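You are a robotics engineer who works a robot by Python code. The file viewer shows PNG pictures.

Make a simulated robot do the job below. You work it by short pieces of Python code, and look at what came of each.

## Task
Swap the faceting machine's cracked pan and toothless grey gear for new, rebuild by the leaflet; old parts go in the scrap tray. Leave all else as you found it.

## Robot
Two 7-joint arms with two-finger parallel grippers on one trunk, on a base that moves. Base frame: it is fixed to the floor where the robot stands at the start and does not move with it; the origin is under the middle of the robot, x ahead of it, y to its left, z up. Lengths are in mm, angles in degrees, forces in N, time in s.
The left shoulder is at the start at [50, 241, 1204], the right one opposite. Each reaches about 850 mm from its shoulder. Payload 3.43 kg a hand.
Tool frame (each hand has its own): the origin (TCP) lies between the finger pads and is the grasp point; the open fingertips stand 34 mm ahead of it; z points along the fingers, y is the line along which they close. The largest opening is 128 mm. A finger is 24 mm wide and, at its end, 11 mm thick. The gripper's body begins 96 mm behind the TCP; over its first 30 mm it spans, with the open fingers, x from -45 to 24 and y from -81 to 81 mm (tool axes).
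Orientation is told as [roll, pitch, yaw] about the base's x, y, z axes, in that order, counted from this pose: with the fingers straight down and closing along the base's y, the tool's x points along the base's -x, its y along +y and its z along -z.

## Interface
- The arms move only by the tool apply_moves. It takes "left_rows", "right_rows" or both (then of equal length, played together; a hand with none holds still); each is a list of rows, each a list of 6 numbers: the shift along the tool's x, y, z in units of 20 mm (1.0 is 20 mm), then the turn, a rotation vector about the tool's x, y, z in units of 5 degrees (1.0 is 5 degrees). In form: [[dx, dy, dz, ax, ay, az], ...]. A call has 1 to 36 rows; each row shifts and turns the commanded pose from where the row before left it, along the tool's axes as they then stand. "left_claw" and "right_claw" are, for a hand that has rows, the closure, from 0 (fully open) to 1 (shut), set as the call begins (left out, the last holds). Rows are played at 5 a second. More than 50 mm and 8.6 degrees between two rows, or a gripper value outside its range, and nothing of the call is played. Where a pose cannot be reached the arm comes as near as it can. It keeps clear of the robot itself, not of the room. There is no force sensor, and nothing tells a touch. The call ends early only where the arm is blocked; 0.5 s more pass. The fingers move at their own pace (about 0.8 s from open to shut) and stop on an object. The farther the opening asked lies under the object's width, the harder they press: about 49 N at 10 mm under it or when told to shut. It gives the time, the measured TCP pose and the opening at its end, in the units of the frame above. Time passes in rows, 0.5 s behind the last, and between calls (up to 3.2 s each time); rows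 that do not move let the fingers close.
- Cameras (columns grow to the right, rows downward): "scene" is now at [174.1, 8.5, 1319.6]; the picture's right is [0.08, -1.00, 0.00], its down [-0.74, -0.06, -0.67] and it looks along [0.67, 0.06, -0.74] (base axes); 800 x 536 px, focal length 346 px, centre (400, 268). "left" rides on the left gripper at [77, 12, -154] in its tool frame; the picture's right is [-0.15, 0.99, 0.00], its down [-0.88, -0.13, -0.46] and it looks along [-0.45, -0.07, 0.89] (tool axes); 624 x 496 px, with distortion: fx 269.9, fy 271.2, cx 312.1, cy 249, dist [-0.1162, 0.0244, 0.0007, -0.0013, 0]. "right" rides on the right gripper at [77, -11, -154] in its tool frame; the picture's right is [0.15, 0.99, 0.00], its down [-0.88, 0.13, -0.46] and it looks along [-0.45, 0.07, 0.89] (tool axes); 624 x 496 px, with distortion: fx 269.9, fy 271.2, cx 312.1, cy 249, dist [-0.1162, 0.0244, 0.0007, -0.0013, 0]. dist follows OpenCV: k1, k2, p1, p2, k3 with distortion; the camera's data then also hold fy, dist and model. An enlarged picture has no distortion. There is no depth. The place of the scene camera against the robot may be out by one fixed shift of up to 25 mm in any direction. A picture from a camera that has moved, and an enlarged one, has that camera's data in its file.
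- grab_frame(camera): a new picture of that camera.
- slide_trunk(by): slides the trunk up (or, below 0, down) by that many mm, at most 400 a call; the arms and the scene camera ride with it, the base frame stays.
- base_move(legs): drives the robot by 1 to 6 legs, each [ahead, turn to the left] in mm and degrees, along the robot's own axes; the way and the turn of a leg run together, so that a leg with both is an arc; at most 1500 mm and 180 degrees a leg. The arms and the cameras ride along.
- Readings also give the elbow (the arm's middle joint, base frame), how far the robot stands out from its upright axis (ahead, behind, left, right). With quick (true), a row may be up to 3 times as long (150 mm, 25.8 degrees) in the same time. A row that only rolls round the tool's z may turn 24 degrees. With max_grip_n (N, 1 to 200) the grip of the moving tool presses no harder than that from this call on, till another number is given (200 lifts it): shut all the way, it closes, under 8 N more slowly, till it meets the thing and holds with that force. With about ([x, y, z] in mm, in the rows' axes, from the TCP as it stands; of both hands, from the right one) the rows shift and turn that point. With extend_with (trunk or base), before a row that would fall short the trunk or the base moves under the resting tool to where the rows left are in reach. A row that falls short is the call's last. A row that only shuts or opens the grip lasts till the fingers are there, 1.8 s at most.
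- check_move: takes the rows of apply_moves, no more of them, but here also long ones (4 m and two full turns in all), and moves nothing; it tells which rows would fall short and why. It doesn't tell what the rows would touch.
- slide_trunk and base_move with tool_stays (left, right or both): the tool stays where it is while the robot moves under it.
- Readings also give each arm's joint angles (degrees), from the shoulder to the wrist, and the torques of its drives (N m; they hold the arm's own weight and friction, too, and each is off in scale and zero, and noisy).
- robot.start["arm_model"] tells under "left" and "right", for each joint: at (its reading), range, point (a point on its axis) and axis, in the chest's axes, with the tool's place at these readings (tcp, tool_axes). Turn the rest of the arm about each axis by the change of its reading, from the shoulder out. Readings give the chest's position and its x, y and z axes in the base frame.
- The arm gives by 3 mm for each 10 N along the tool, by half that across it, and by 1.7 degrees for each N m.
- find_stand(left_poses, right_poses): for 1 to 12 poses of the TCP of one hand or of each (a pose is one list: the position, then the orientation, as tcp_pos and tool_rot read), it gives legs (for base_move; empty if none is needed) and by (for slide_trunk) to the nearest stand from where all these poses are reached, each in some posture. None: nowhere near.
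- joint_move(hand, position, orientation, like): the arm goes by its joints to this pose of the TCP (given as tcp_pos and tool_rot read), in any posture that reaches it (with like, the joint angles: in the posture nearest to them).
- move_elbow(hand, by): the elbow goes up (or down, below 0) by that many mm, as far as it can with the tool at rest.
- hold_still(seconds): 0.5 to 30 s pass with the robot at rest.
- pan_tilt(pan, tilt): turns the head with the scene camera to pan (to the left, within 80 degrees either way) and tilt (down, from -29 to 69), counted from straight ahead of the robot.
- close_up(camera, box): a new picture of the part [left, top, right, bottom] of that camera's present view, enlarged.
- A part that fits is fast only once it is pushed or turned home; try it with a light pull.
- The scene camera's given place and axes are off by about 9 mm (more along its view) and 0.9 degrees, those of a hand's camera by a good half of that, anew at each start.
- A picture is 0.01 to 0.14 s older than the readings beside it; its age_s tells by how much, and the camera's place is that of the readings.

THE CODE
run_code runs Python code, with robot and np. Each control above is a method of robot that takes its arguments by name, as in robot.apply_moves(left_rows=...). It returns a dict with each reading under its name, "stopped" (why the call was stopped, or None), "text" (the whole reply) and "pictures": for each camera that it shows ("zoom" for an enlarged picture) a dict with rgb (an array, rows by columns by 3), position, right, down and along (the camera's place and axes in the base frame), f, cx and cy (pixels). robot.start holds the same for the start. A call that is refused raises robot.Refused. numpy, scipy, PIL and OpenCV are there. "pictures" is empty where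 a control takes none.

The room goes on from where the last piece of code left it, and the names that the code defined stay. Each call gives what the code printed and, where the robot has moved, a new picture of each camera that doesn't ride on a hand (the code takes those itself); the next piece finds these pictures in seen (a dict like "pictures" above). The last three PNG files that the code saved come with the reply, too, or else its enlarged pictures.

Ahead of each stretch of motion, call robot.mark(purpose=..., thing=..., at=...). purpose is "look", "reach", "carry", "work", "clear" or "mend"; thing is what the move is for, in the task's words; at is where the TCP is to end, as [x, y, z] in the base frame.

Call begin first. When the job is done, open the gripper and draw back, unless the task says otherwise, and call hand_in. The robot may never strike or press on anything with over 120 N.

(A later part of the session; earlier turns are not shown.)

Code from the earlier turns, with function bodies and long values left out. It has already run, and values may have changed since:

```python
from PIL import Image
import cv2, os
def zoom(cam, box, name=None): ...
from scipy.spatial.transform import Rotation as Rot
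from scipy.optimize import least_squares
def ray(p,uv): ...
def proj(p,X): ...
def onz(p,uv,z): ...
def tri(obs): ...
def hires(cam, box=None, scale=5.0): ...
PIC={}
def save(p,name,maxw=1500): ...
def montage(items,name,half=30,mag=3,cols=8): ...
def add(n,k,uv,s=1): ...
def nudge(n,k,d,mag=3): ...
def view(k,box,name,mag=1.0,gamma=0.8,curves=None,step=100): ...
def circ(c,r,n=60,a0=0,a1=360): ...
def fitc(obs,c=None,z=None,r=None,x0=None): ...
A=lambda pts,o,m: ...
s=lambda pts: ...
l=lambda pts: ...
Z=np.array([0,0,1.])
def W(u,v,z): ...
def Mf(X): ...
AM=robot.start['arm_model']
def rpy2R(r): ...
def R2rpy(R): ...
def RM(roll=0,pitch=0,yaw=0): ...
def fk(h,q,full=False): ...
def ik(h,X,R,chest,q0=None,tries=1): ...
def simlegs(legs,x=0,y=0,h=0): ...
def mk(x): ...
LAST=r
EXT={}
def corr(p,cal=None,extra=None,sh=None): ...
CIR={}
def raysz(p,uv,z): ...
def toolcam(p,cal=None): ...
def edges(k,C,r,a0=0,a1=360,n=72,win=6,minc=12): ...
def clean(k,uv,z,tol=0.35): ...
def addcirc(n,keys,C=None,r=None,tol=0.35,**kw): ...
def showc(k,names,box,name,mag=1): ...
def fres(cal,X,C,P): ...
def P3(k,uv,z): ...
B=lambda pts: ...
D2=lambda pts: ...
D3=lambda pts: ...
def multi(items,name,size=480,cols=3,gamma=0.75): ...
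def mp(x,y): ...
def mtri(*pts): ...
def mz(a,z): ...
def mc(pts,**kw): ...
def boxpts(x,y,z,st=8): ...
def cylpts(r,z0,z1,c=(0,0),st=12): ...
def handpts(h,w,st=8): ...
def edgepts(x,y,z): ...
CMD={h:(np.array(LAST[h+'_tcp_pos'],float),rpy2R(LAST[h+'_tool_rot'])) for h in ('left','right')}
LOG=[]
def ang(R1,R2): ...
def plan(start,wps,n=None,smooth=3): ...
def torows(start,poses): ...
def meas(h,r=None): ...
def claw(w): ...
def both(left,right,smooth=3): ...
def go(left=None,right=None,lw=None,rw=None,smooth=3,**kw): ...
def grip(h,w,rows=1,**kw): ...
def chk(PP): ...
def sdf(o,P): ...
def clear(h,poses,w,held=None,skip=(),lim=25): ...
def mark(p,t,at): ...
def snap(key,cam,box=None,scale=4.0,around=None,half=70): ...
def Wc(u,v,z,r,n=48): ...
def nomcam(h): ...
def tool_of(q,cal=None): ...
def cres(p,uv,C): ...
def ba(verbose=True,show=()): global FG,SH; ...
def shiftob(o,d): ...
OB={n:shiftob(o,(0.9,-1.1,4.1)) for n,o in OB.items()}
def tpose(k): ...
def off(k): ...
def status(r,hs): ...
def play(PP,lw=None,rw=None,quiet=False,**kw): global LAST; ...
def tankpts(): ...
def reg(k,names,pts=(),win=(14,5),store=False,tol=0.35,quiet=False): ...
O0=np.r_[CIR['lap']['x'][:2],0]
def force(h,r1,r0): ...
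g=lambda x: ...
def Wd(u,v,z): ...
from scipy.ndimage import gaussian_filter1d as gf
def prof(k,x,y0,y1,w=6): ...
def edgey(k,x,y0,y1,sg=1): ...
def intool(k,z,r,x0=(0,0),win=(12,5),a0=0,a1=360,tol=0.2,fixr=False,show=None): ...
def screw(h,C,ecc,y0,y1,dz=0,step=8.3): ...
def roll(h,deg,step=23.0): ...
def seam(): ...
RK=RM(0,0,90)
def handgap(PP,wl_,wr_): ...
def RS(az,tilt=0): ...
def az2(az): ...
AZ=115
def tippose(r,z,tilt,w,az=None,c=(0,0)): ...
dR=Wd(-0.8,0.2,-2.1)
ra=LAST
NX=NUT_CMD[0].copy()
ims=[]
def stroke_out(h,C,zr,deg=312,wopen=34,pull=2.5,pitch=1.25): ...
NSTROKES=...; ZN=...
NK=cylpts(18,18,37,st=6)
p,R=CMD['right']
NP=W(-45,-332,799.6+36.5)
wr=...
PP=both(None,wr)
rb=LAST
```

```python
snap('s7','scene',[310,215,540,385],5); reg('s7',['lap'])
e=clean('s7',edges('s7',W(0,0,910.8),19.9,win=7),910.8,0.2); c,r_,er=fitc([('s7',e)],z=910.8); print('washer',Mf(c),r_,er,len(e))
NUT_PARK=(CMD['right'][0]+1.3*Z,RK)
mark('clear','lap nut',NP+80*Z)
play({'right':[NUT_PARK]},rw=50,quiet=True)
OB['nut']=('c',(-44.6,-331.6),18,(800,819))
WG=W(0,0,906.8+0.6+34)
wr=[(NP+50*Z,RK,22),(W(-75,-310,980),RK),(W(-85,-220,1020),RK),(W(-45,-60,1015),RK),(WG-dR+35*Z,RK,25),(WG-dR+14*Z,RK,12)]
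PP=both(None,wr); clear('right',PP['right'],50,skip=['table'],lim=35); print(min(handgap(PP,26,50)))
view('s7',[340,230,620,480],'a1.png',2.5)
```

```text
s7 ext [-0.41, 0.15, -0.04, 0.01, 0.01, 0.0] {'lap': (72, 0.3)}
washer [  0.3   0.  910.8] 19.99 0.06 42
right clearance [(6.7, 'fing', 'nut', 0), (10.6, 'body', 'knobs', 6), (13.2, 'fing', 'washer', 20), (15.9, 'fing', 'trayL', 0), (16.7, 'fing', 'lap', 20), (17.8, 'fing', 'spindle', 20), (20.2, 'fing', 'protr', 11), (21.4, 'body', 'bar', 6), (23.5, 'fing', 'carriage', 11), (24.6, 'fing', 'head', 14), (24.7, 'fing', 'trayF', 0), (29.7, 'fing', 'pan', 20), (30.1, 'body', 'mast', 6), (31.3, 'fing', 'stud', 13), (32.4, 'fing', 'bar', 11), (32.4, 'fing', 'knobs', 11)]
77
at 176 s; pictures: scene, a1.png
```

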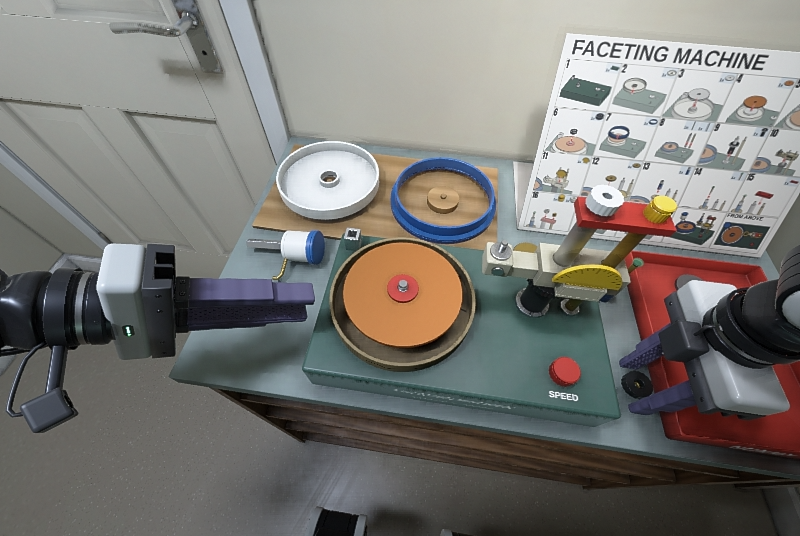

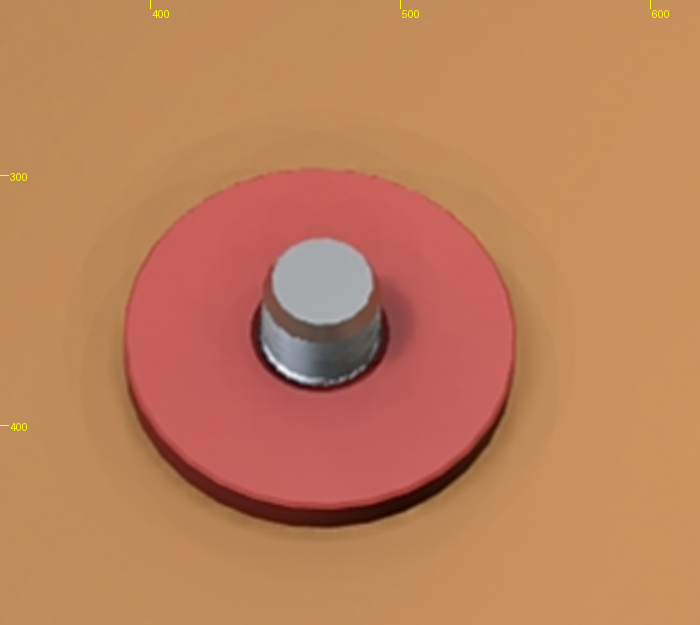

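```python
wr=[(NP+50*Z,RK,22),(W(-80,-335,985),RK),(W(-100,-225,1025),RK),(W(-55,-60,1015),RK),(WG-dR+35*Z,RK,25),(WG-dR+12*Z,RK,12)]
PP=both(None,wr); clear('right',PP['right'],50,skip=['table','nut','washer','lap','spindle'],lim=30)
mark('reach','red washer',WG)
play(PP)
snap('r17','right',[170,90,460,310],4); reg('r17',['lap']); d=off('r17'); T,R=tpose('r17'); print(intool('r17',T[2]-910.8,20,(0,0)))
snap('l27','left',[240,150,345,235],6); save(PIC['l27'],'a1.png')
```

```text
right clearance [(15.9, 'fing', 'trayL', 0), (24.6, 'fing', 'trayF', 0), (27.7, 'fing', 'pan', 22), (28.8, 'body', 'knobs', 7)]
right at [  0.9   1.4 953.4] off [ 0.1  1.6 -2.1] rot [-0.1, 0.3, -0.1] w 50.0 q [98, 4, -102, 92, 98, -79, -3] tq [11.9, 0.8, 6.7, -1.0, -0.0, 0.0, 0.2] t 180.7 
r17 ext [-1.38, -0.12, 0.35, -0.01, 0.02, 0.01] {'lap': (60, 0.32)}
r17 tool [ -0.3   0.5 953.3] minus cmd [-1.1  0.7 -2.2] rot [-0.1, 0.26, -0.17]
(array([-0. , -0.5, 42.5]), 19.81, 0.09, 66)
at 181 s; pictures: scene, a1.png
```

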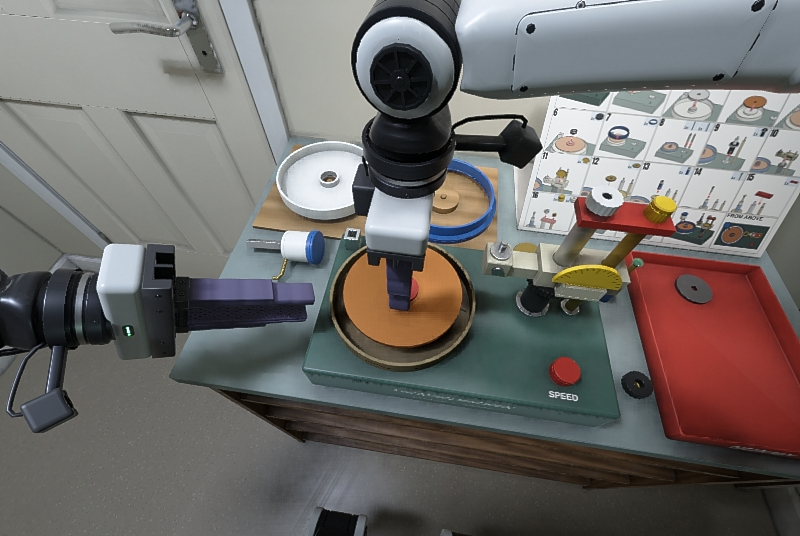

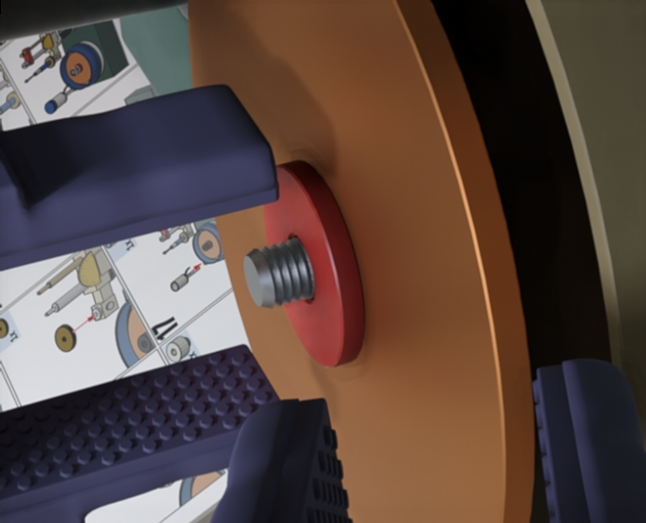

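```python
rb=LAST
go(right=[(CMD['right'][0]+Wd(0.5,-0.3,-12.0),RK,4)],smooth=2); print(force('right',LAST,rb))
snap('l28','left',[240,150,345,235],6)
grip('right',0); WASH_CMD=CMD['right']
snap('r18','right',[250,170,380,280],6); print(intool('r18',30.5,19.9,(0,0)))
mark('carry','red washer',WG+18*Z)
go(right=[(WASH_CMD[0]+18*Z,RK,5)],smooth=2)
snap('l29','left',[240,150,345,235],6)
Image.fromarray(np.hstack([PIC[k]['rgb'][:500,:620] for k in ('l28','l29')])).save('a1.png')
```

```text
right at [  2.3   0.4 940.8] off [ 1.   0.9 -2.7] rot [-0.1, 0.2, -0.1] w 50.0 q [97, 3, -102, 91, 97, -78, -3] tq [12.2, 0.8, 6.7, -1.2, -0.0, 0.0, 0.2] t 182.1 
[-0.3 -0.  -0.3]
right at [  2.    0.4 940.6] off [ 0.7  0.9 -2.9] rot [-0.1, 0.3, -0.1] w 37.8 q [97, 3, -102, 91, 97, -78, -3] tq [12.4, 1.1, 6.8, -1.0, 0.0, -0.0, 0.1] t 183.3 
(array([ 0. , -0.2, 30.5]), 19.83, 0.09, 58)
right at [  2.1   0.2 960.4] off [ 0.8  0.7 -1.1] rot [-0.2, 0.3, -0.1] w 37.8 q [98, 4, -101, 91, 98, -80, -4] tq [12.6, 1.0, 6.9, -1.2, 0.0, -0.1, 0.2] t 184.6
at 185 s; pictures: scene, a1.png
```

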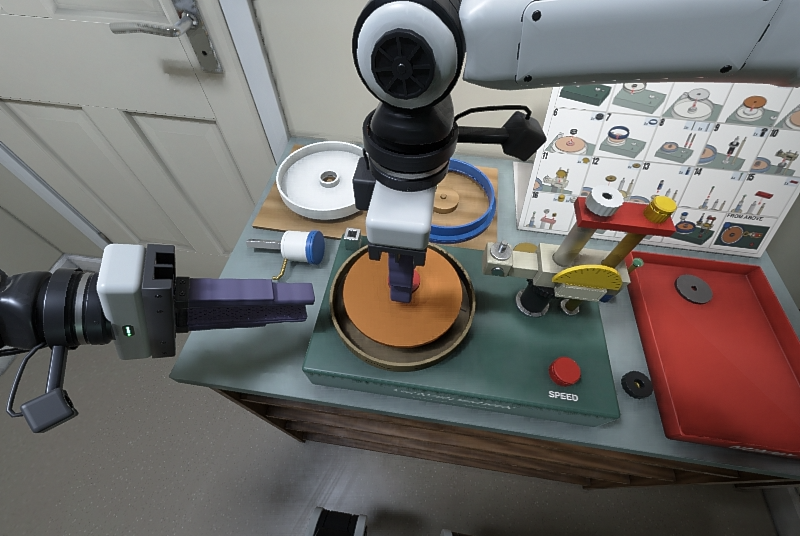

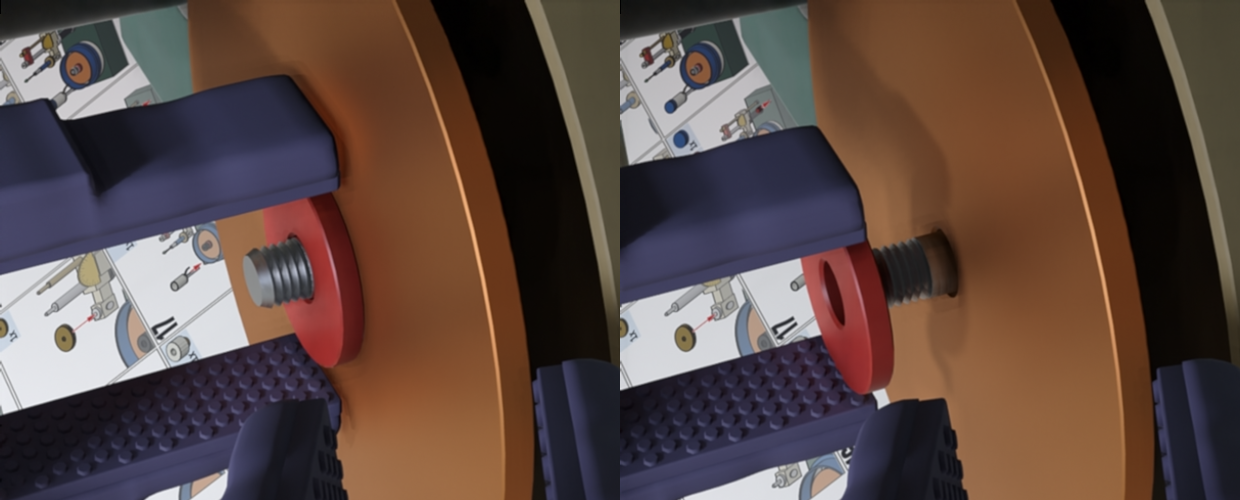

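```python
del OB['washer']; WK=cylpts(20,30,34,st=6); WP=W(-90,-298,799.6+34.0); dR=Wd(-0.4,0.8,-2.0)
wr=[(W(-15,-10,985),RK,20),(W(-100,-130,1015),RK),(W(-115,-250,1000),RK),(W(-100,-302,930),RK),(WP-dR+45*Z,RK,25),(WP-dR+9*Z,RK,16),(WP-dR+0.5*Z,RK,4)]
PP=both(None,wr); clear('right',PP['right'],40,WK,skip=['table','lap','spindle'],lim=30); chk(PP)
```

```text
right clearance [(7.1, 'fing', 'nut', 21), (9.7, 'body', 'carriage', 21), (9.7, 'held', 'base', 21), (15.1, 'body', 'protr', 17), (15.7, 'fing', 'base', 21), (17.7, 'held', 'nut', 21), (23.9, 'body', 'bar', 15), (28.4, 'body', 'mast', 17), (28.9, 'body', 'knobs', 15)]
22 rows: every row is in reach
at 185 s; pictures: scene
```

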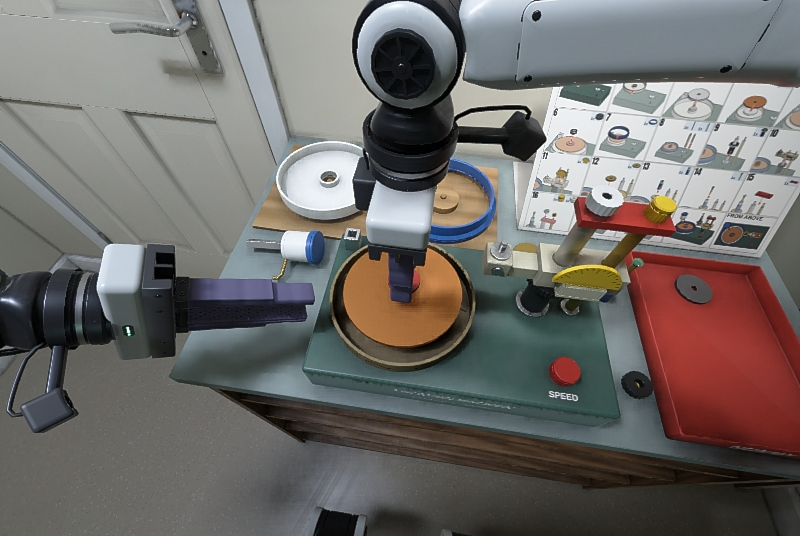

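```python
WP=W(-99,-302,799.6+34.0)
wr=[(W(-15,-10,985),RK,20),(W(-100,-130,1015),RK),(W(-120,-250,1000),RK),(W(-106,-305,930),RK),(WP-dR+45*Z,RK,25),(WP-dR+9*Z,RK,16),(WP-dR+0.5*Z,RK,4)]
PP=both(None,wr); clear('right',PP['right'],50,WK,skip=['table','lap','spindle'],lim=20)
mark('carry','red washer',WP)
play(PP); rb=LAST
go(right=[(CMD['right'][0]-1.5*Z,RK,2)],smooth=1); print(force('right',LAST,rb))
snap('r19','right',[230,150,400,280],4); save(PIC['r19'],'a1.png')
```

```text
right clearance [(6.6, 'fing', 'nut', 18), (13.7, 'held', 'base', 21), (16.1, 'body', 'carriage', 17), (19.7, 'fing', 'base', 21)]
right at [ -98.9 -300.5  835.5] off [-0.3  2.3 -0.6] rot [-0.2, 0.2, -0.1] w 37.8 q [86, 64, -118, 133, 67, -69, -16] tq [6.4, 0.0, 4.4, 1.3, 0.0, 0.1, 0.2] t 189.2 
right at [ -98.9 -300.5  835.5] off [-0.3  2.3  0.9] rot [-0.2, 0.2, -0.1] w 37.8 q [86, 64, -118, 133, 67, -69, -16] tq [5.1, -0.4, 3.5, 0.8, -0.1, 0.5, 0.1] t 189.6 
[-0.7 -1.5  6.2]
at 190 s; pictures: scene, a1.png
```

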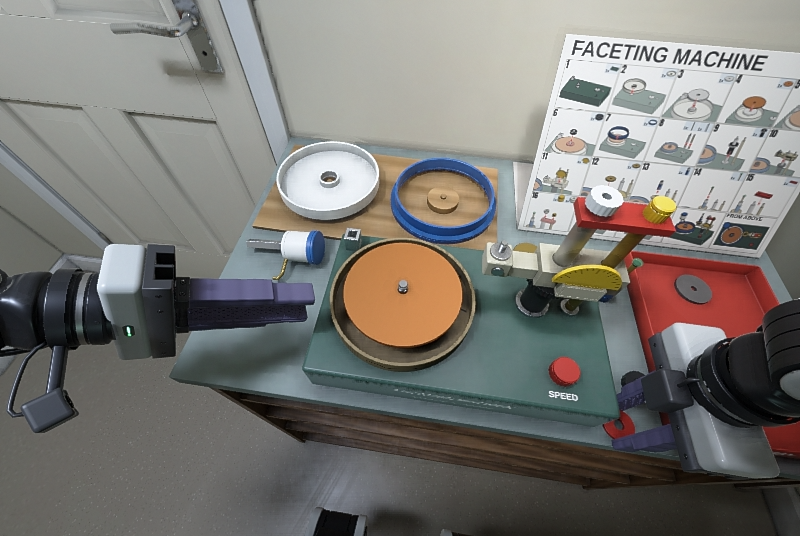

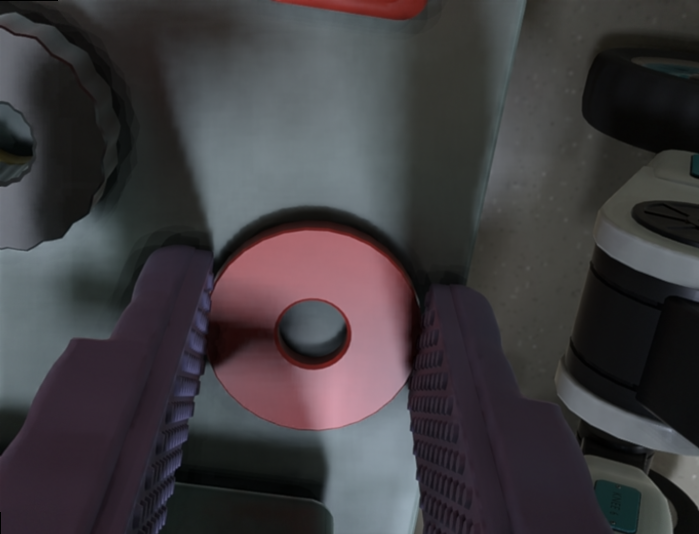

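```python
WASH_PARK=(CMD['right'][0]+2.2*Z,RK)
mark('clear','red washer',WP+80*Z)
play({'right':[WASH_PARK]*2},rw=48,quiet=True)
OB['washer']=('c',(-99,-301),20,(800,804))
CIR['prim']=dict(x=np.r_[O0[:2],893.8,95.0],obs={}); CIR['primi']=dict(x=np.r_[O0[:2],893.6,91.1],obs={})
snap('l30','left',[200,60,440,300],5); reg('l30',['lap','prim','primi']); dL=off('l30')
# lower pad's tip: on the line that runs midway through the gap
def sect(p,R,w,az=None):
    """lower finger's outline in (r,z)"""
    a=az2(AZ if az is None else az); P=np.array([[0,w/2,34],[0,w/2+11,34],[0,w/2+11,-2],[0,w/2+19,-2],[0,w/2+19,-96],[0,w/2,-96]])@R.T+p
    return np.stack([(P-O0)@a,P[:,2]],1)
def gaps(p,R,w):
    S=sect(p,R,w); out=[]
    for q in ([76,901.7],[90.3,893.8],[95,893.8]):
        best=1e9
        for a,b in zip(S,np.roll(S,-1,0)):
            t=np.clip((q-a)@(b-a)/((b-a)@(b-a)),0,1); best=min(best,np.linalg.norm(a+t*(b-a)-q))
        out.append(round(best*(-1 if cv2.pointPolygonTest(S.astype(np.float32),tuple(map(float,q)),False)>0 else 1),1))
    return out
for t in (25,30,35):
    for r_,z_ in ((72,898.3),(71,897.3),(71,896.5)): print(t,r_,z_,gaps(*tippose(r_,z_,t,26),26))
save(PIC['l30'],'a1.png',700)
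```

```text
l30 ext [-2.91, 2.19, 2.38, 0.19, -0.43, -0.01] {'lap': (37, 1.65), 'prim': (33, 1.21), 'primi': (24, 1.59)}
l30 tool [-63.6 134.4 949.4] minus cmd [-2.7  1.4  4.2] rot [0.3, -0.34, 0.2]
25 72 898.3 [np.float64(1.4), np.float64(0.8), np.float64(2.8)]
25 71 897.3 [np.float64(1.9), np.float64(0.3), np.float64(2.3)]
25 71 896.5 [np.float64(2.6), np.float64(-0.4), np.float64(1.6)]
30 72 898.3 [np.float64(0.9), np.float64(2.0), np.float64(4.4)]
30 71 897.3 [np.float64(1.3), np.float64(1.7), np.float64(4.0)]
30 71 896.5 [np.float64(2.0), np.float64(1.0), np.float64(3.3)]
35 72 898.3 [np.float64(0.5), np.float64(3.2), np.float64(5.9)]
35 71 897.3 [np.float64(0.7), np.float64(2.9), np.float64(5.6)]
35 71 896.5 [np.float64(1.4), np.float64(2.3), np.float64(5.0)]
at 190 s; pictures: scene, a1.png
```

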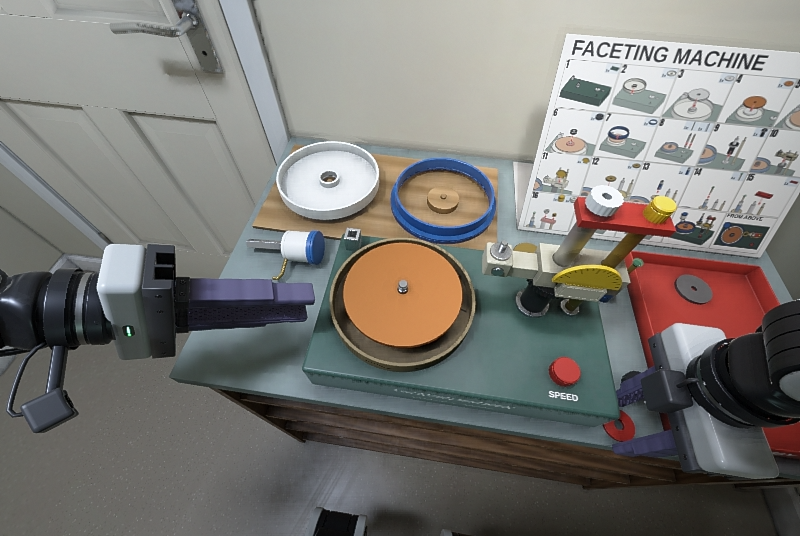

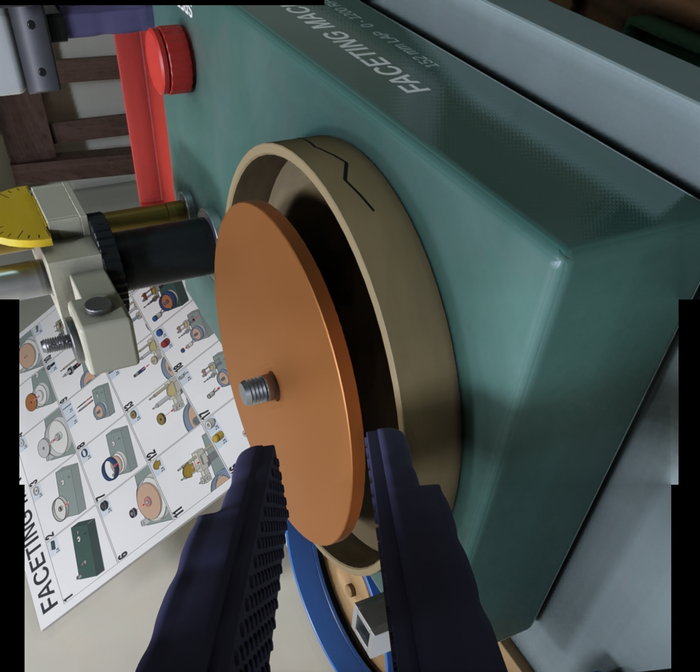

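```python
EXT['l30']=np.zeros(6); reg('l30',['lap'],win=(12,5)); reg('l30',['lap','prim','primi'],win=(4,3)); dL=off('l30')
T,R=tpose('l30'); print(sect(T,R,26)[:2])
def fing(T,R,w): return np.vstack([edgepts((-11.8,11.8),sorted((s*w/2,s*(w/2+11))),(4,34)) for s in (1,-1)])@R.T+T
view('l30',[350,200,950,1100],'a1.png',1.2,0.6,[Wc(0,0,906.8,75.7,90),Wc(0,0,901.7,76,90),Wc(0,0,893.8,95,90),Wc(0,0,893.8,91,90),Wc(0,0,870,95,90),Wc(0,0,922,5,12),fing(T,R,26)])
```

```text
l30 ext [-0.16, -2.69, 1.04, 0.02, 0.07, -0.03] {'lap': (54, 0.45)}
l30 ext [-0.68, -1.98, 1.97, 0.21, 0.05, -0.04] {'lap': (44, 1.17), 'prim': (27, 1.44), 'primi': (22, 0.82)}
l30 tool [-61.4 130.5 947.9] minus cmd [-0.5 -2.5  2.7] rot [0.26, 0.14, 0.17]
[[119.  921.6]
 [123.7 911.7]]
at 190 s; pictures: a1.png
```

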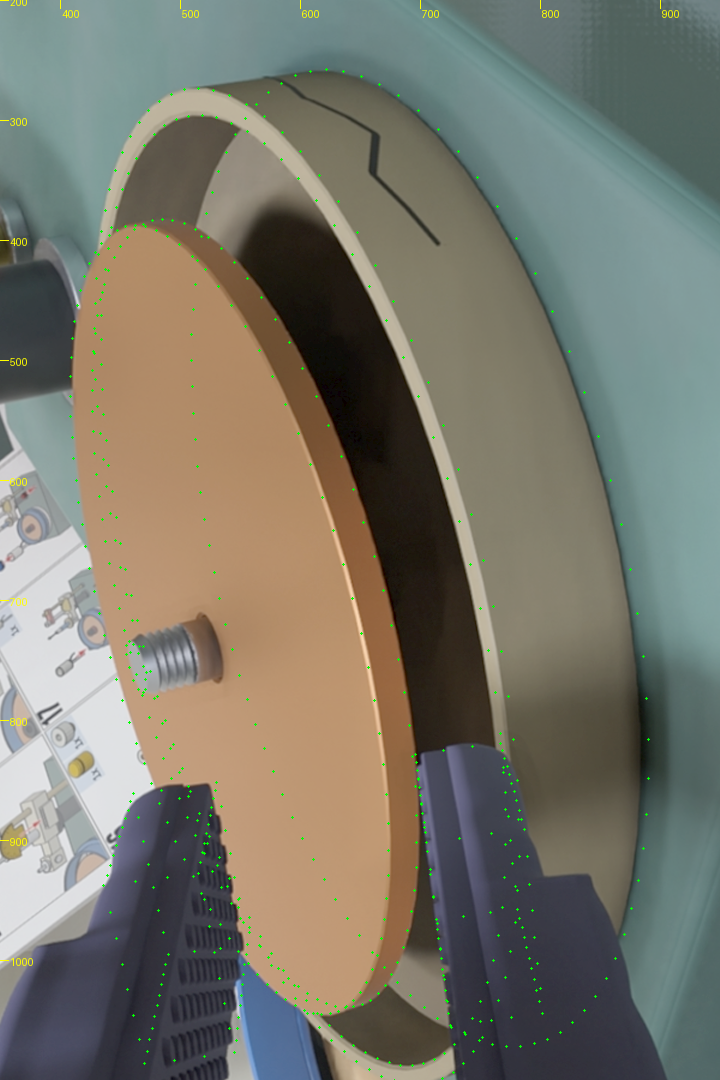

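```python
dL=Wd(-0.2,-2.7,2.4)
def lp(r,z,t,w=18,v=None,om=None,**kw):
    p,R=tippose(r,z,t,w,**kw); return (p-dL,R)+((v,) if v else ())+((om,) if om else ())
for a in [(71,896.8,33),(70,899.5,26),(69,902,19),(67.5,904.5,11),(66,906.3,5),(62,907.5,0)]: print(a,gaps(*tippose(*a,18),18))
wr=[(WP+55*Z,RK,20),(W(-130,-300,990),RM(0,0,75)),(W(-120,-220,1040),RM(0,0,45))]
PP=both([lp(100,917,31,v=10),lp(83,904.6,33,v=6)],wr); clear('right',PP['right'],50,skip=['table','nut','washer'],lim=20)
mark('reach','lap',tippose(62,907.5,0,18)[0])
play(PP,lw=18)
snap('l31','left',[200,60,440,300],5); EXT['l31']=EXT['l30']*np.array([1,1,.7,0,0,0]); reg('l31',['lap'],win=(10,4)); reg('l31',['lap','prim','primi'],win=(4,3)); d=off('l31')
T,R=tpose('l31'); print(sect(T,R,18)[:2])
view('l31',[350,200,950,1100],'a1.png',1.0,0.6,[Wc(0,0,906.8,75.7,90),Wc(0,0,901.7,76,90),Wc(0,0,893.8,95,90),Wc(0,0,893.8,91,90),Wc(0,0,871,95,90),Wc(0,0,921.5,5,12)])
```

```text
(71, 896.8, 33) [np.float64(1.4), np.float64(2.0), np.float64(4.6)]
(70, 899.5, 26) [np.float64(-0.7), np.float64(3.0), np.float64(5.1)]
(69, 902, 19) [np.float64(-2.6), np.float64(3.7), np.float64(5.2)]
(67.5, 904.5, 11) [np.float64(-4.4), np.float64(3.9), np.float64(4.8)]
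(66, 906.3, 5) [np.float64(-5.5), np.float64(3.6), np.float64(4.0)]
(62, 907.5, 0) [np.float64(-5.2), np.float64(2.7), np.float64(2.7)]
right clearance [(16.0, 'body', 'carriage', 1), (19.4, 'fing', 'base', 1)]
NOTE ['right hand out of reach, approached as far as the arm can: row 7 (row 7: joint 4 at its end (1 is at the shoulder); short by 18.0 mm and 3.0 degrees)']
left at [-50.2 109.5 937.5] off [-5.4 10.2  9.2] rot [-1.58, -0.63, 0.0] w 17.9 q [46, 87, -80, 134, 111, -15, 37] tq [6.5, 6.5, 3.6, 2.9, 0.3, 0.6, -0.1] t 192.3 
right at [-117.8 -298.6  961.5] off [  2.2 -78.6 -78.5] rot [0.06, 0.54, 33.2] w 48.0 q [103, 71, -106, 144, 90, -85, -6] tq [6.4, -1.6, 5.0, -0.4, 0.1, -0.0, 0.1] t 192.3 
Traceback (most recent call last):
  File "code90", line 9, in <module>
    play(PP,lw=18)
    ~~~~^^^^^^^^^^
  File "code40", line 23, in play
    if r['stopped'] or any('short' in e for e in extra): status(r,PP); raise RuntimeError('stopped')
                                                                       ^^^^^^^^^^^^^^^^^^^^^^^^^^^^^
RuntimeError: stopped
at 192 s; pictures: scene
```

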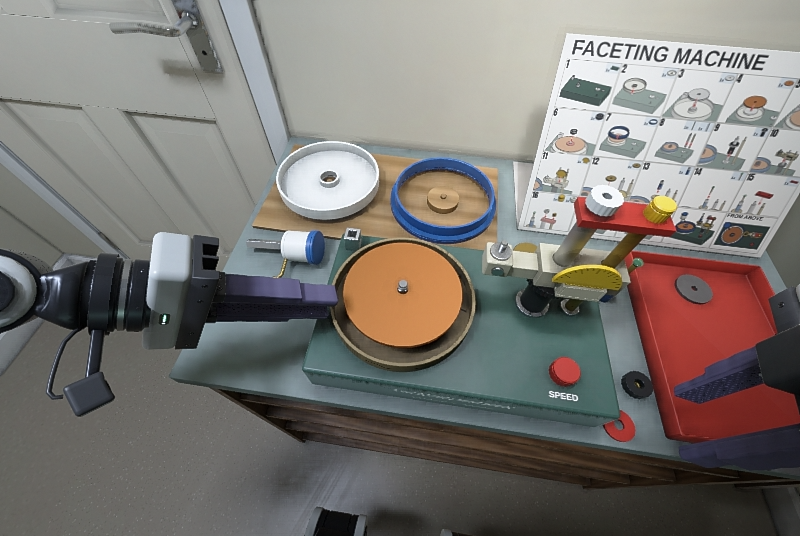

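```python
for h in ('left','right'):
    m,R=meas(h)
    for i in (5,6,7): print(h,i,Mf(m)-Mf(PP[h][i][0]),round(ang(R,PP[h][i][1]),2))
print(robot.check_move(right_rows=[[0,0,0,0,0,0]])['text'])
```

```text
left 5 [ 1.1 -3.7 -0.6] 0.1
left 6 [ 0.  -1.3  1. ] 0.29
left 7 [-1.   1.   2.6] 0.57
right 5 [1.7 2.1 5.9] 1.96
right 6 [  7.6  -2.9 -18.2] 3.01
right 7 [  9.8 -13.2 -36. ] 8.46
every row is in reach
at 192 s; pictures: scene
```

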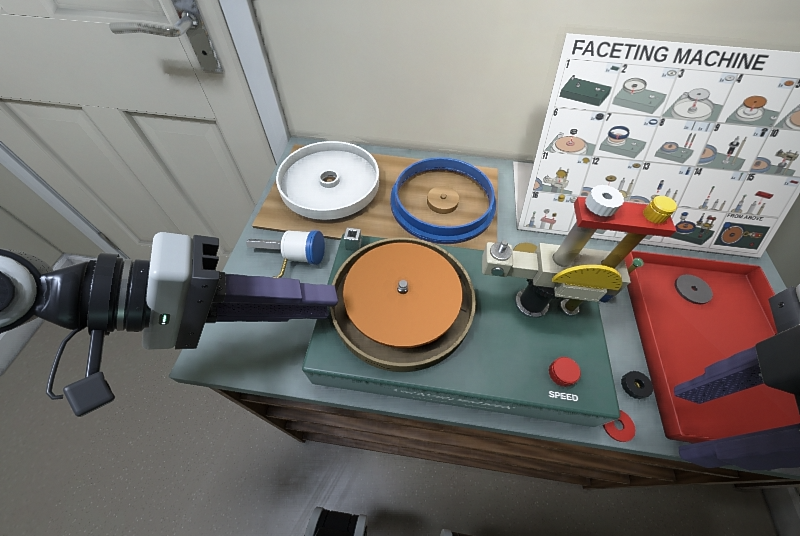

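```python
CMD['left']=PP['left'][6]
m,R=meas('right'); CMD['right']=(m-Wd(-0.2,0.9,-1.8),Rot.from_rotvec(-np.radians(Wd(-0.1,0.25,0))).as_matrix()@R)
def ok(PP):
    n=len(next(iter(PP.values()))); idx=sorted(set(np.linspace(0,n-1,min(n,36)).round().astype(int)))
    t=robot.check_move(**{h+'_rows':torows(CMD[h],[PP[h][i] for i in idx]) for h in PP})['text']
    if 'every row is in reach' not in t: print(t); raise RuntimeError('reach')
def go(left=None,right=None,lw=None,rw=None,smooth=3,**kw):
    PP=both(left,right,smooth); ok(PP); return play(PP,lw,rw,**kw)
SC=[(71,896.8,33),(70,899.5,26),(69,902,19),(67.5,904.5,11),(66,906.3,5),(62,907.5,0)]
chk(both([lp(83,904.6,33,v=6)]+[lp(*a,v=4) for a in SC]+[lp(52,915,0),lp(52,960,0)],None))
go(left=[lp(83,904.6,33,v=6)],smooth=2)
def lookgap(k,prev):
    snap(k,'left',[200,60,440,300],5); EXT[k]=EXT[prev]*np.array([1,1,.7,0,0,0]); reg(k,['prim','primi'],win=(6,)); reg(k,['lap','prim','primi'],win=(6,4,3)); d=off(k)
    T,R=tpose(k); print(sect(T,R,PIC[k]['w'])[:2])
    view(k,[350,200,950,1100],'a1.png',1.0,0.6,[Wc(0,0,906.8,75.7,90),Wc(0,0,901.7,76,90),Wc(0,0,893.8,95,90),Wc(0,0,893.8,91,90),Wc(0,0,871,95,90),Wc(0,0,921.5,5,12)]); return d
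d=lookgap('l31','l30')
```

```text
16 rows: every row is in reach
left at [-43.5  97.7 930.2] off [ 1.4 -1.6  1.9] rot [-0.45, 0.01, 0.0] w 17.9 q [47, 84, -81, 134, 96, -16, 52] tq [6.2, 5.9, 4.0, 2.5, 0.3, 0.7, -0.0] t 193.8 
l31 ext [-0.5, -0.92, 0.32, -0.05, 0.04, -0.03] {'prim': (13, 0.48), 'primi': (21, 0.32)}
l31 ext [-0.67, -1.09, -0.21, -0.09, -0.11, -0.03] {'lap': (52, 1.15), 'prim': (34, 0.8), 'primi': (34, 0.98)}
l31 tool [-45.3  97.2 929.6] minus cmd [-0.5 -2.2  1.4] rot [-0.37, -0.3, 0.05]
[[ 83.4 903.8]
 [ 89.3 894.5]]
at 194 s; pictures: scene, a1.png
```

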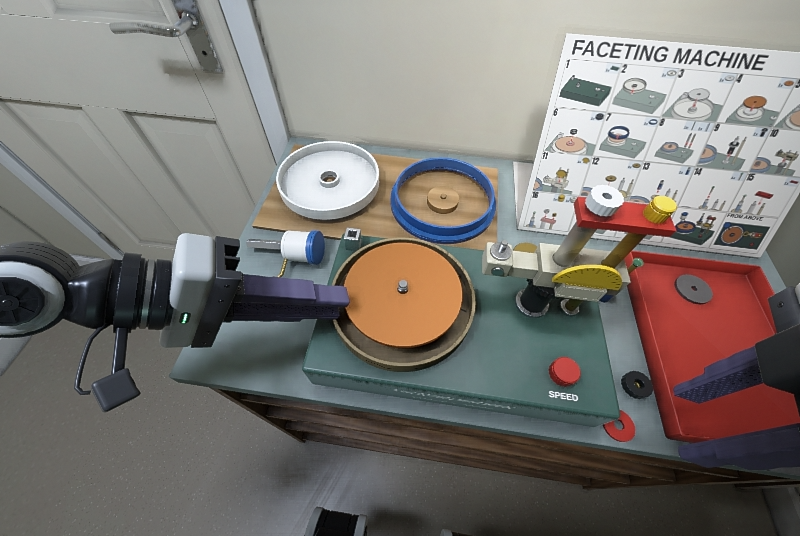

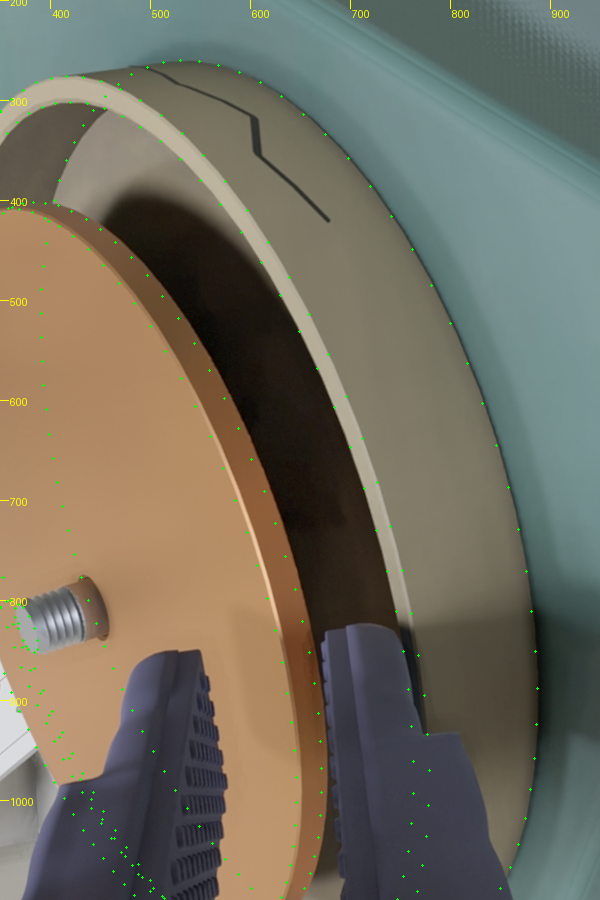

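```python
dL=Wd(-0.4,-2.3,1.6); rb=LAST
mark('reach','lap',tippose(62,907.5,0,18)[0])
go(left=[lp(71,896.4,33,v=4)],smooth=2); F=force('left',LAST,rb); print(F)
snap('l32','left',[240,130,390,280],5)
if np.linalg.norm(F)<5:
    go(left=[lp(*a,v=3,om=3.5) for a in SC[1:]],smooth=2); print(force('left',LAST,rb))
snap('l33','left',[240,130,390,280],5)
Image.fromarray(np.hstack([PIC[k]['rgb'][:720,:720] for k in ('l32','l33')])).save('a1.png')
```

```text
left at [-39.2  87.3 921.6] off [ 0.4 -0.8  0.7] rot [-0.45, 0.01, 0.0] w 17.9 q [47, 80, -81, 133, 88, -16, 60] tq [6.9, 5.3, 3.8, 2.8, 0.1, 0.9, 0.0] t 195.1 
[-0.9  1.7  0. ]
chest [193.1, 293.8, 1202.2]
left at [-40.6  89.  915.3] off [-0.5 -0.3  0.4] rot [-0.21, 0.45, 0.0] w 18.2 q [-17, 57, -23, 113, 160, -36, -34] tq [5.6, 6.8, 3.8, 6.3, 0.9, -0.9, 0.1] t 197.6 
[ 9.6 -4.6 -7.7]
at 198 s; pictures: scene, a1.png
```

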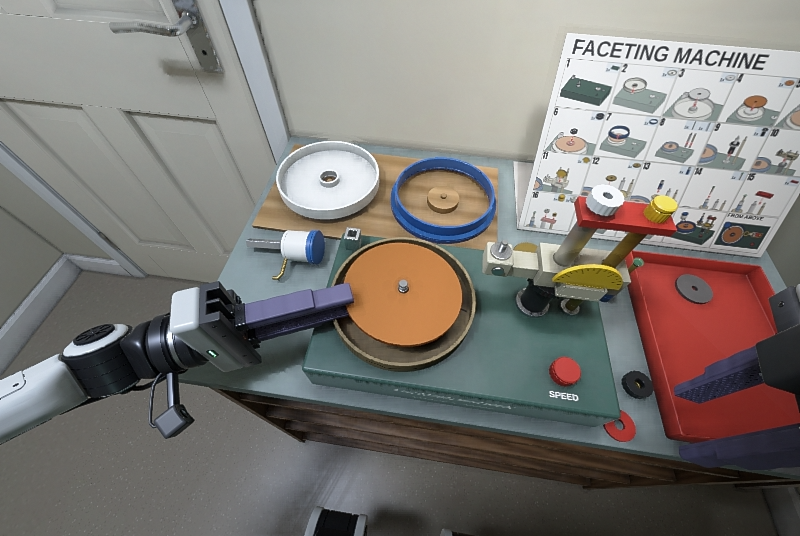

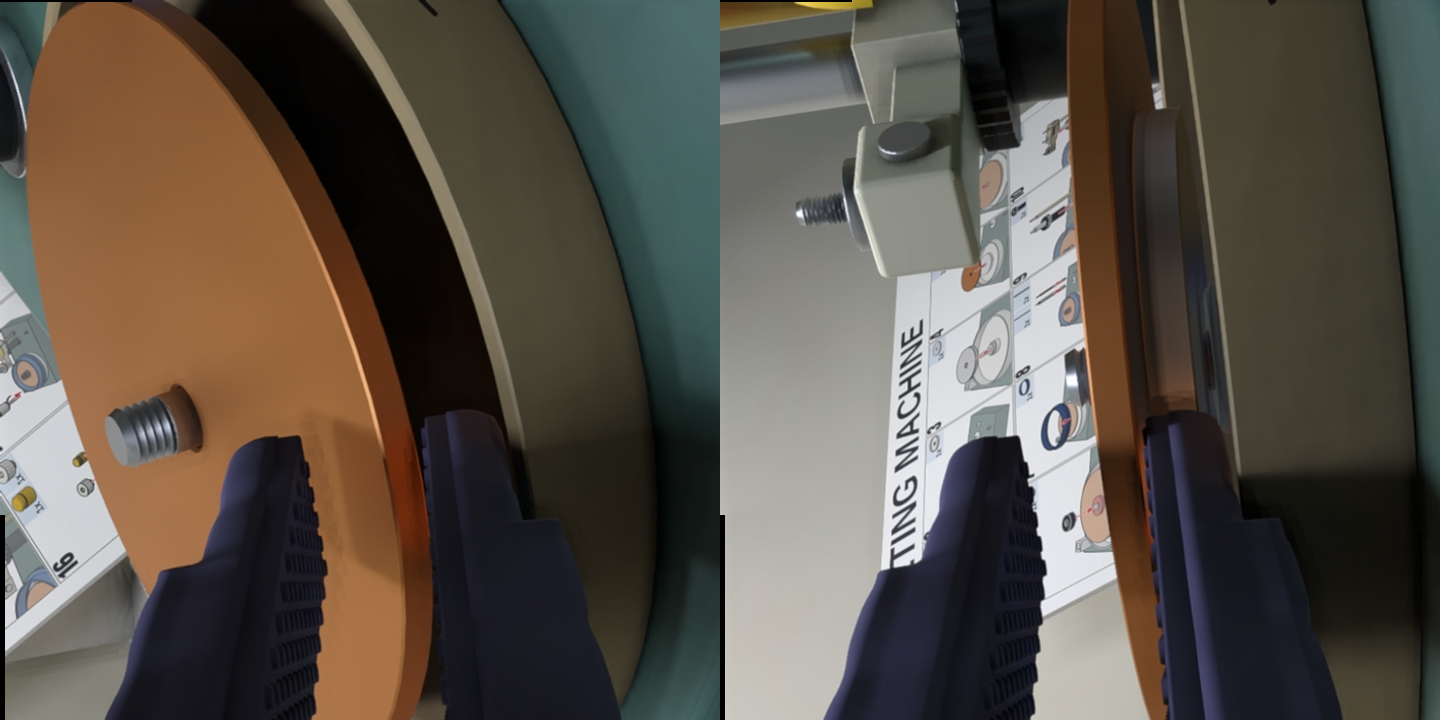

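```python
def linkframes(h,q):
    m=AM[h]; R=np.eye(3); t=np.zeros(3); out=[]
    for i in range(7):
        a=np.array(m['axis'][i]); a=a/np.linalg.norm(a); p=np.array(m['point'][i]); P=R@p+t; Ax=R@a
        Ri=Rot.from_rotvec(a*np.radians(q[i]-m['at'][i])).as_matrix(); t=R@(p-Ri@p)+t; R=R@Ri; out.append((P,Ax,R.copy()))
    return out
def Ymat(h,q):
    L=linkframes(h,q); Y=np.zeros((7,28+7)); g=np.array([0,0,9.81])
    for j in range(7):
        Pj,aj,_=L[j]
        for i in range(j,7):
            Pi,_,Ri=L[i]; Y[j,4*i]=aj@np.cross((Pi-Pj)/1000,g)
            for c in range(3): Y[j,4*i+1+c]=aj@np.cross(Ri[:,c],g)*0.05
        Y[j,28+j]=1
    return Y
GM={}
def fitgrav(h,upto=None):
    D=[robot.start]+[r for c,r in LOG[:upto]]; seen_={}
    for r in D: seen_.setdefault(tuple(np.round(np.array(r[h+'_joint angles'])/3)),r)
    D=list(seen_.values()); Y=np.array([Ymat(h,r[h+'_joint angles']) for r in D]); Tq=np.array([r[h+'_joint torques'] for r in D]); sg=np.array([.5,.5,.4,.4,.12,.12,.06])
    def res(x): return np.r_[(((Y@x[:35])*(1+x[35:])-Tq)/sg).ravel(),x[:28]/1.5,x[28:35]/0.3,x[35:]/0.05]
    s=least_squares(res,np.zeros(42),loss='cauchy'); s=least_squares(res,least_squares(res,np.zeros(42),loss='soft_l1').x,loss='cauchy'); GM[h]=s.x
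    print(h,len(D),'median abs residual',np.median(np.abs((Y@s.x[:35])*(1+s.x[35:])-Tq),axis=0).round(2).tolist())
def wrench(h,r=None,pt=(0,0,0)):
    r=r or LAST; q=r[h+'_joint angles']; x=GM[h]; dt=np.array(r[h+'_joint torques'])/(1+x[35:])-Ymat(h,q)@x[:35]
    X,Rt,P,Ax=fk(h,q,True); X=X+Rt@pt; J=np.array([np.cross(a,(X-p)/1000) for a,p in zip(Ax,P)]); sg=np.array([.5,.5,.4,.4,.12,.12,.06])
    return -np.linalg.lstsq(J/sg[:,None],dt/sg,rcond=None)[0],np.round(dt,2).tolist()
fitgrav('left',-1); fitgrav('right'); print(wrench('left',pt=(0,9,30)))
```

```text
left 21 median abs residual [0.33, 0.32, 0.14, 0.19, 0.07, 0.05, 0.04]
right 35 median abs residual [0.32, 0.35, 0.18, 0.22, 0.04, 0.05, 0.02]
(array([-1.1,  2.1, -2.6]), [0.74, -0.65, 0.88, 1.82, 0.31, -0.32, 0.07])
at 198 s; pictures: none, as the robot has not moved
```

```python
go(left=[lp(59.5,908.2,0,v=2)],smooth=1,quiet=True)
grip('left',0); LAP_CMD=CMD['left']; print(wrench('left',pt=(0,0,95)))
snap('l34','left',[220,60,400,290],5); save(PIC['l34'],'a1.png',800)
```

```text
chest [193.5, 293.8, 1202.6]
left at [-39.1  86.7 915. ] off [-0.  -0.4 -0.6] rot [1.28, 0.81, -0.1] w 7.1 q [-18, 56, -21, 114, 155, -36, -29] tq [8.7, 5.4, 5.5, 8.7, 2.0, -1.7, 0.0] t 199.5 
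(array([-1.7,  2.2, -8.5]), [3.82, -1.95, 2.57, 4.17, 1.38, -1.21, 0.02])
at 200 s; pictures: scene, a1.png
```

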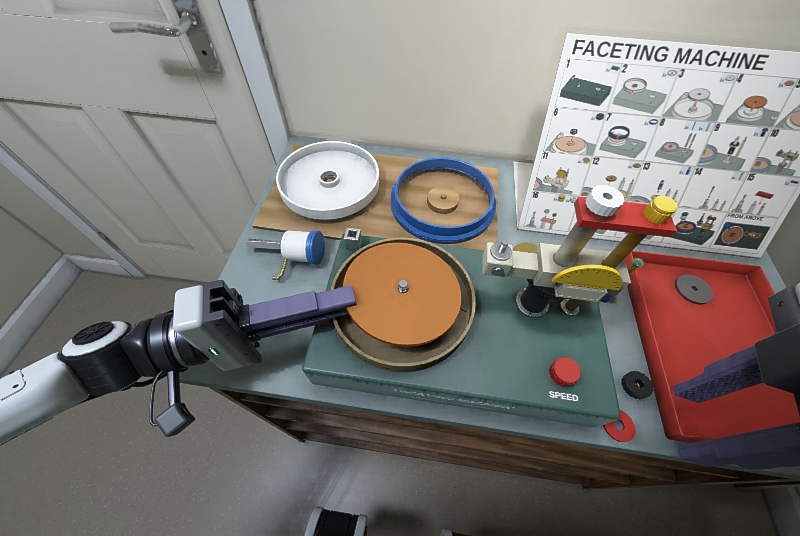

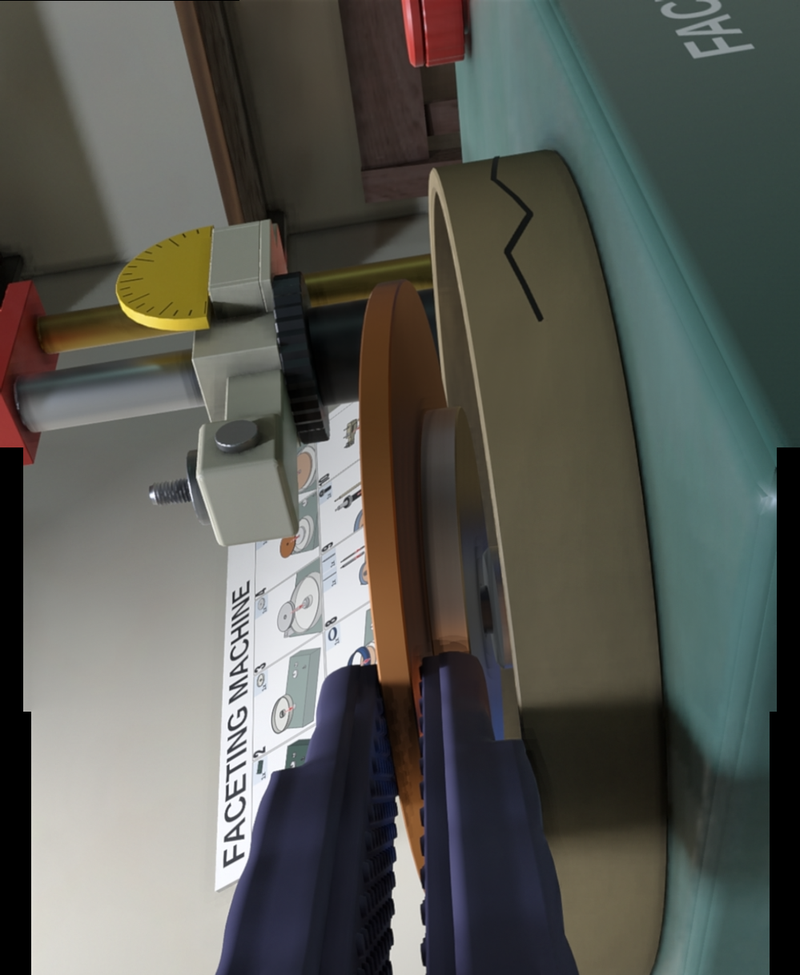

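```python
snap('s8','scene',[310,215,540,385],5); reg('s8',['prim','primi'],win=(10,4))
def circ3(c,n,r,m=90,a0=0,a1=360):
    n=np.array(n)/np.linalg.norm(n); e1=np.cross([0,1,0],n); e1/=np.linalg.norm(e1); e2=np.cross(n,e1); t=np.radians(np.linspace(a0,a1,m,endpoint=False))
    return np.array(c)+r*(np.outer(np.cos(t),e1)+np.outer(np.sin(t),e2))
def edges3(k,X,win=6,minc=10):
    p=corr(PIC[k]); im=PIC[k]['rgb'].astype(np.float32); uv=proj(p,X); tg=np.roll(uv,-1,0)-np.roll(uv,1,0); nr=np.stack([tg[:,1],-tg[:,0]],1); nr/=np.linalg.norm(nr,axis=1)[:,None]
    s=np.arange(-win,win+.01,0.25); out=[]
    for a,m in zip(uv,nr):
        if not (5<a[0]<im.shape[1]-5 and 5<a[1]<im.shape[0]-5): continue
        tt=np.array([-m[1],m[0]]); prof=0
        for o in (-2,-1,0,1,2):
            Pp=(a+np.outer(s,m)+o*tt).astype(np.float32); prof=prof+cv2.remap(im,Pp[None,:,0],Pp[None,:,1],cv2.INTER_LINEAR)[0]/5
        g=np.linalg.norm(gf(prof,3,axis=0,order=1,mode='nearest'),axis=1)*4; i=int(np.argmax(g))
        if 2<i<len(s)-3 and g[i]>minc/2: out.append(a+s[i]*m)
    return np.array(out).reshape(-1,2)
def res3(p,uv,c,n,r):
    def f(a):
        d=p['along']+np.outer((a[:,0]-p['cx'])/p['f'],p['right'])+np.outer((a[:,1]-p['cy'])/p['f'],p['down'])
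        return np.linalg.norm(p['position']+d*(((c-p['position'])@n)/(d@n))[:,None]-c,axis=1)-r
    a=f(uv); return a/(np.hypot(f(uv+[.2,0])-a,f(uv+[0,.2])-a)/.2)
def fit3(keys,c,r,tilt=(0,0),win=(12,6,4),prior=None,st=5):
    """circle of known radius, free centre and tilt (deg, normal leaning toward u, v)"""
    x=np.r_[c,tilt]; nrm=lambda x:(lambda n:n/np.linalg.norm(n))(Wd(np.tan(np.radians(x[3])),np.tan(np.radians(x[4])),1))
    for w in win:
        E={k:edges3(k,circ3(x[:3],nrm(x),r),w) for k in keys}
        s=least_squares(lambda y:np.concatenate([res3(corr(PIC[k]),E[k],y[:3],nrm(y),r) for k in keys]+[(y[3:]-tilt)/st]+([prior(y)] if prior else [])),x,loss='cauchy',f_scale=0.7,x_scale=1); x=s.x
    print('centre',Mf(x[:3]),'tilt u,v',x[3:].round(2).tolist(),{k:(len(E[k]),round(float(np.median(np.abs(res3(corr(PIC[k]),E[k],x[:3],nrm(x),r)))),2)) for k in keys})
    return x[:3],nrm(x)
c,n=fit3(['s8'],W(0,0,911),75.7,(1.5,-3),win=(16,8,4))
view('s8',[100,80,860,760],'a1.png',1.2,0.8,[circ3(c,n,75.7)])
view('l34',[400,300,800,1100],'a2.png',1.2,0.5)
```

```text
s8 ext [-0.36, 0.16, 0.11, -0.0, 0.02, 0.0] {'prim': (67, 0.36), 'primi': (65, 0.62)}
centre [  0.3  -0.1 908.8] tilt u,v [3.24, -6.24] {'s8': (84, 0.24)}
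at 200 s; pictures: a1.png, a2.png
```

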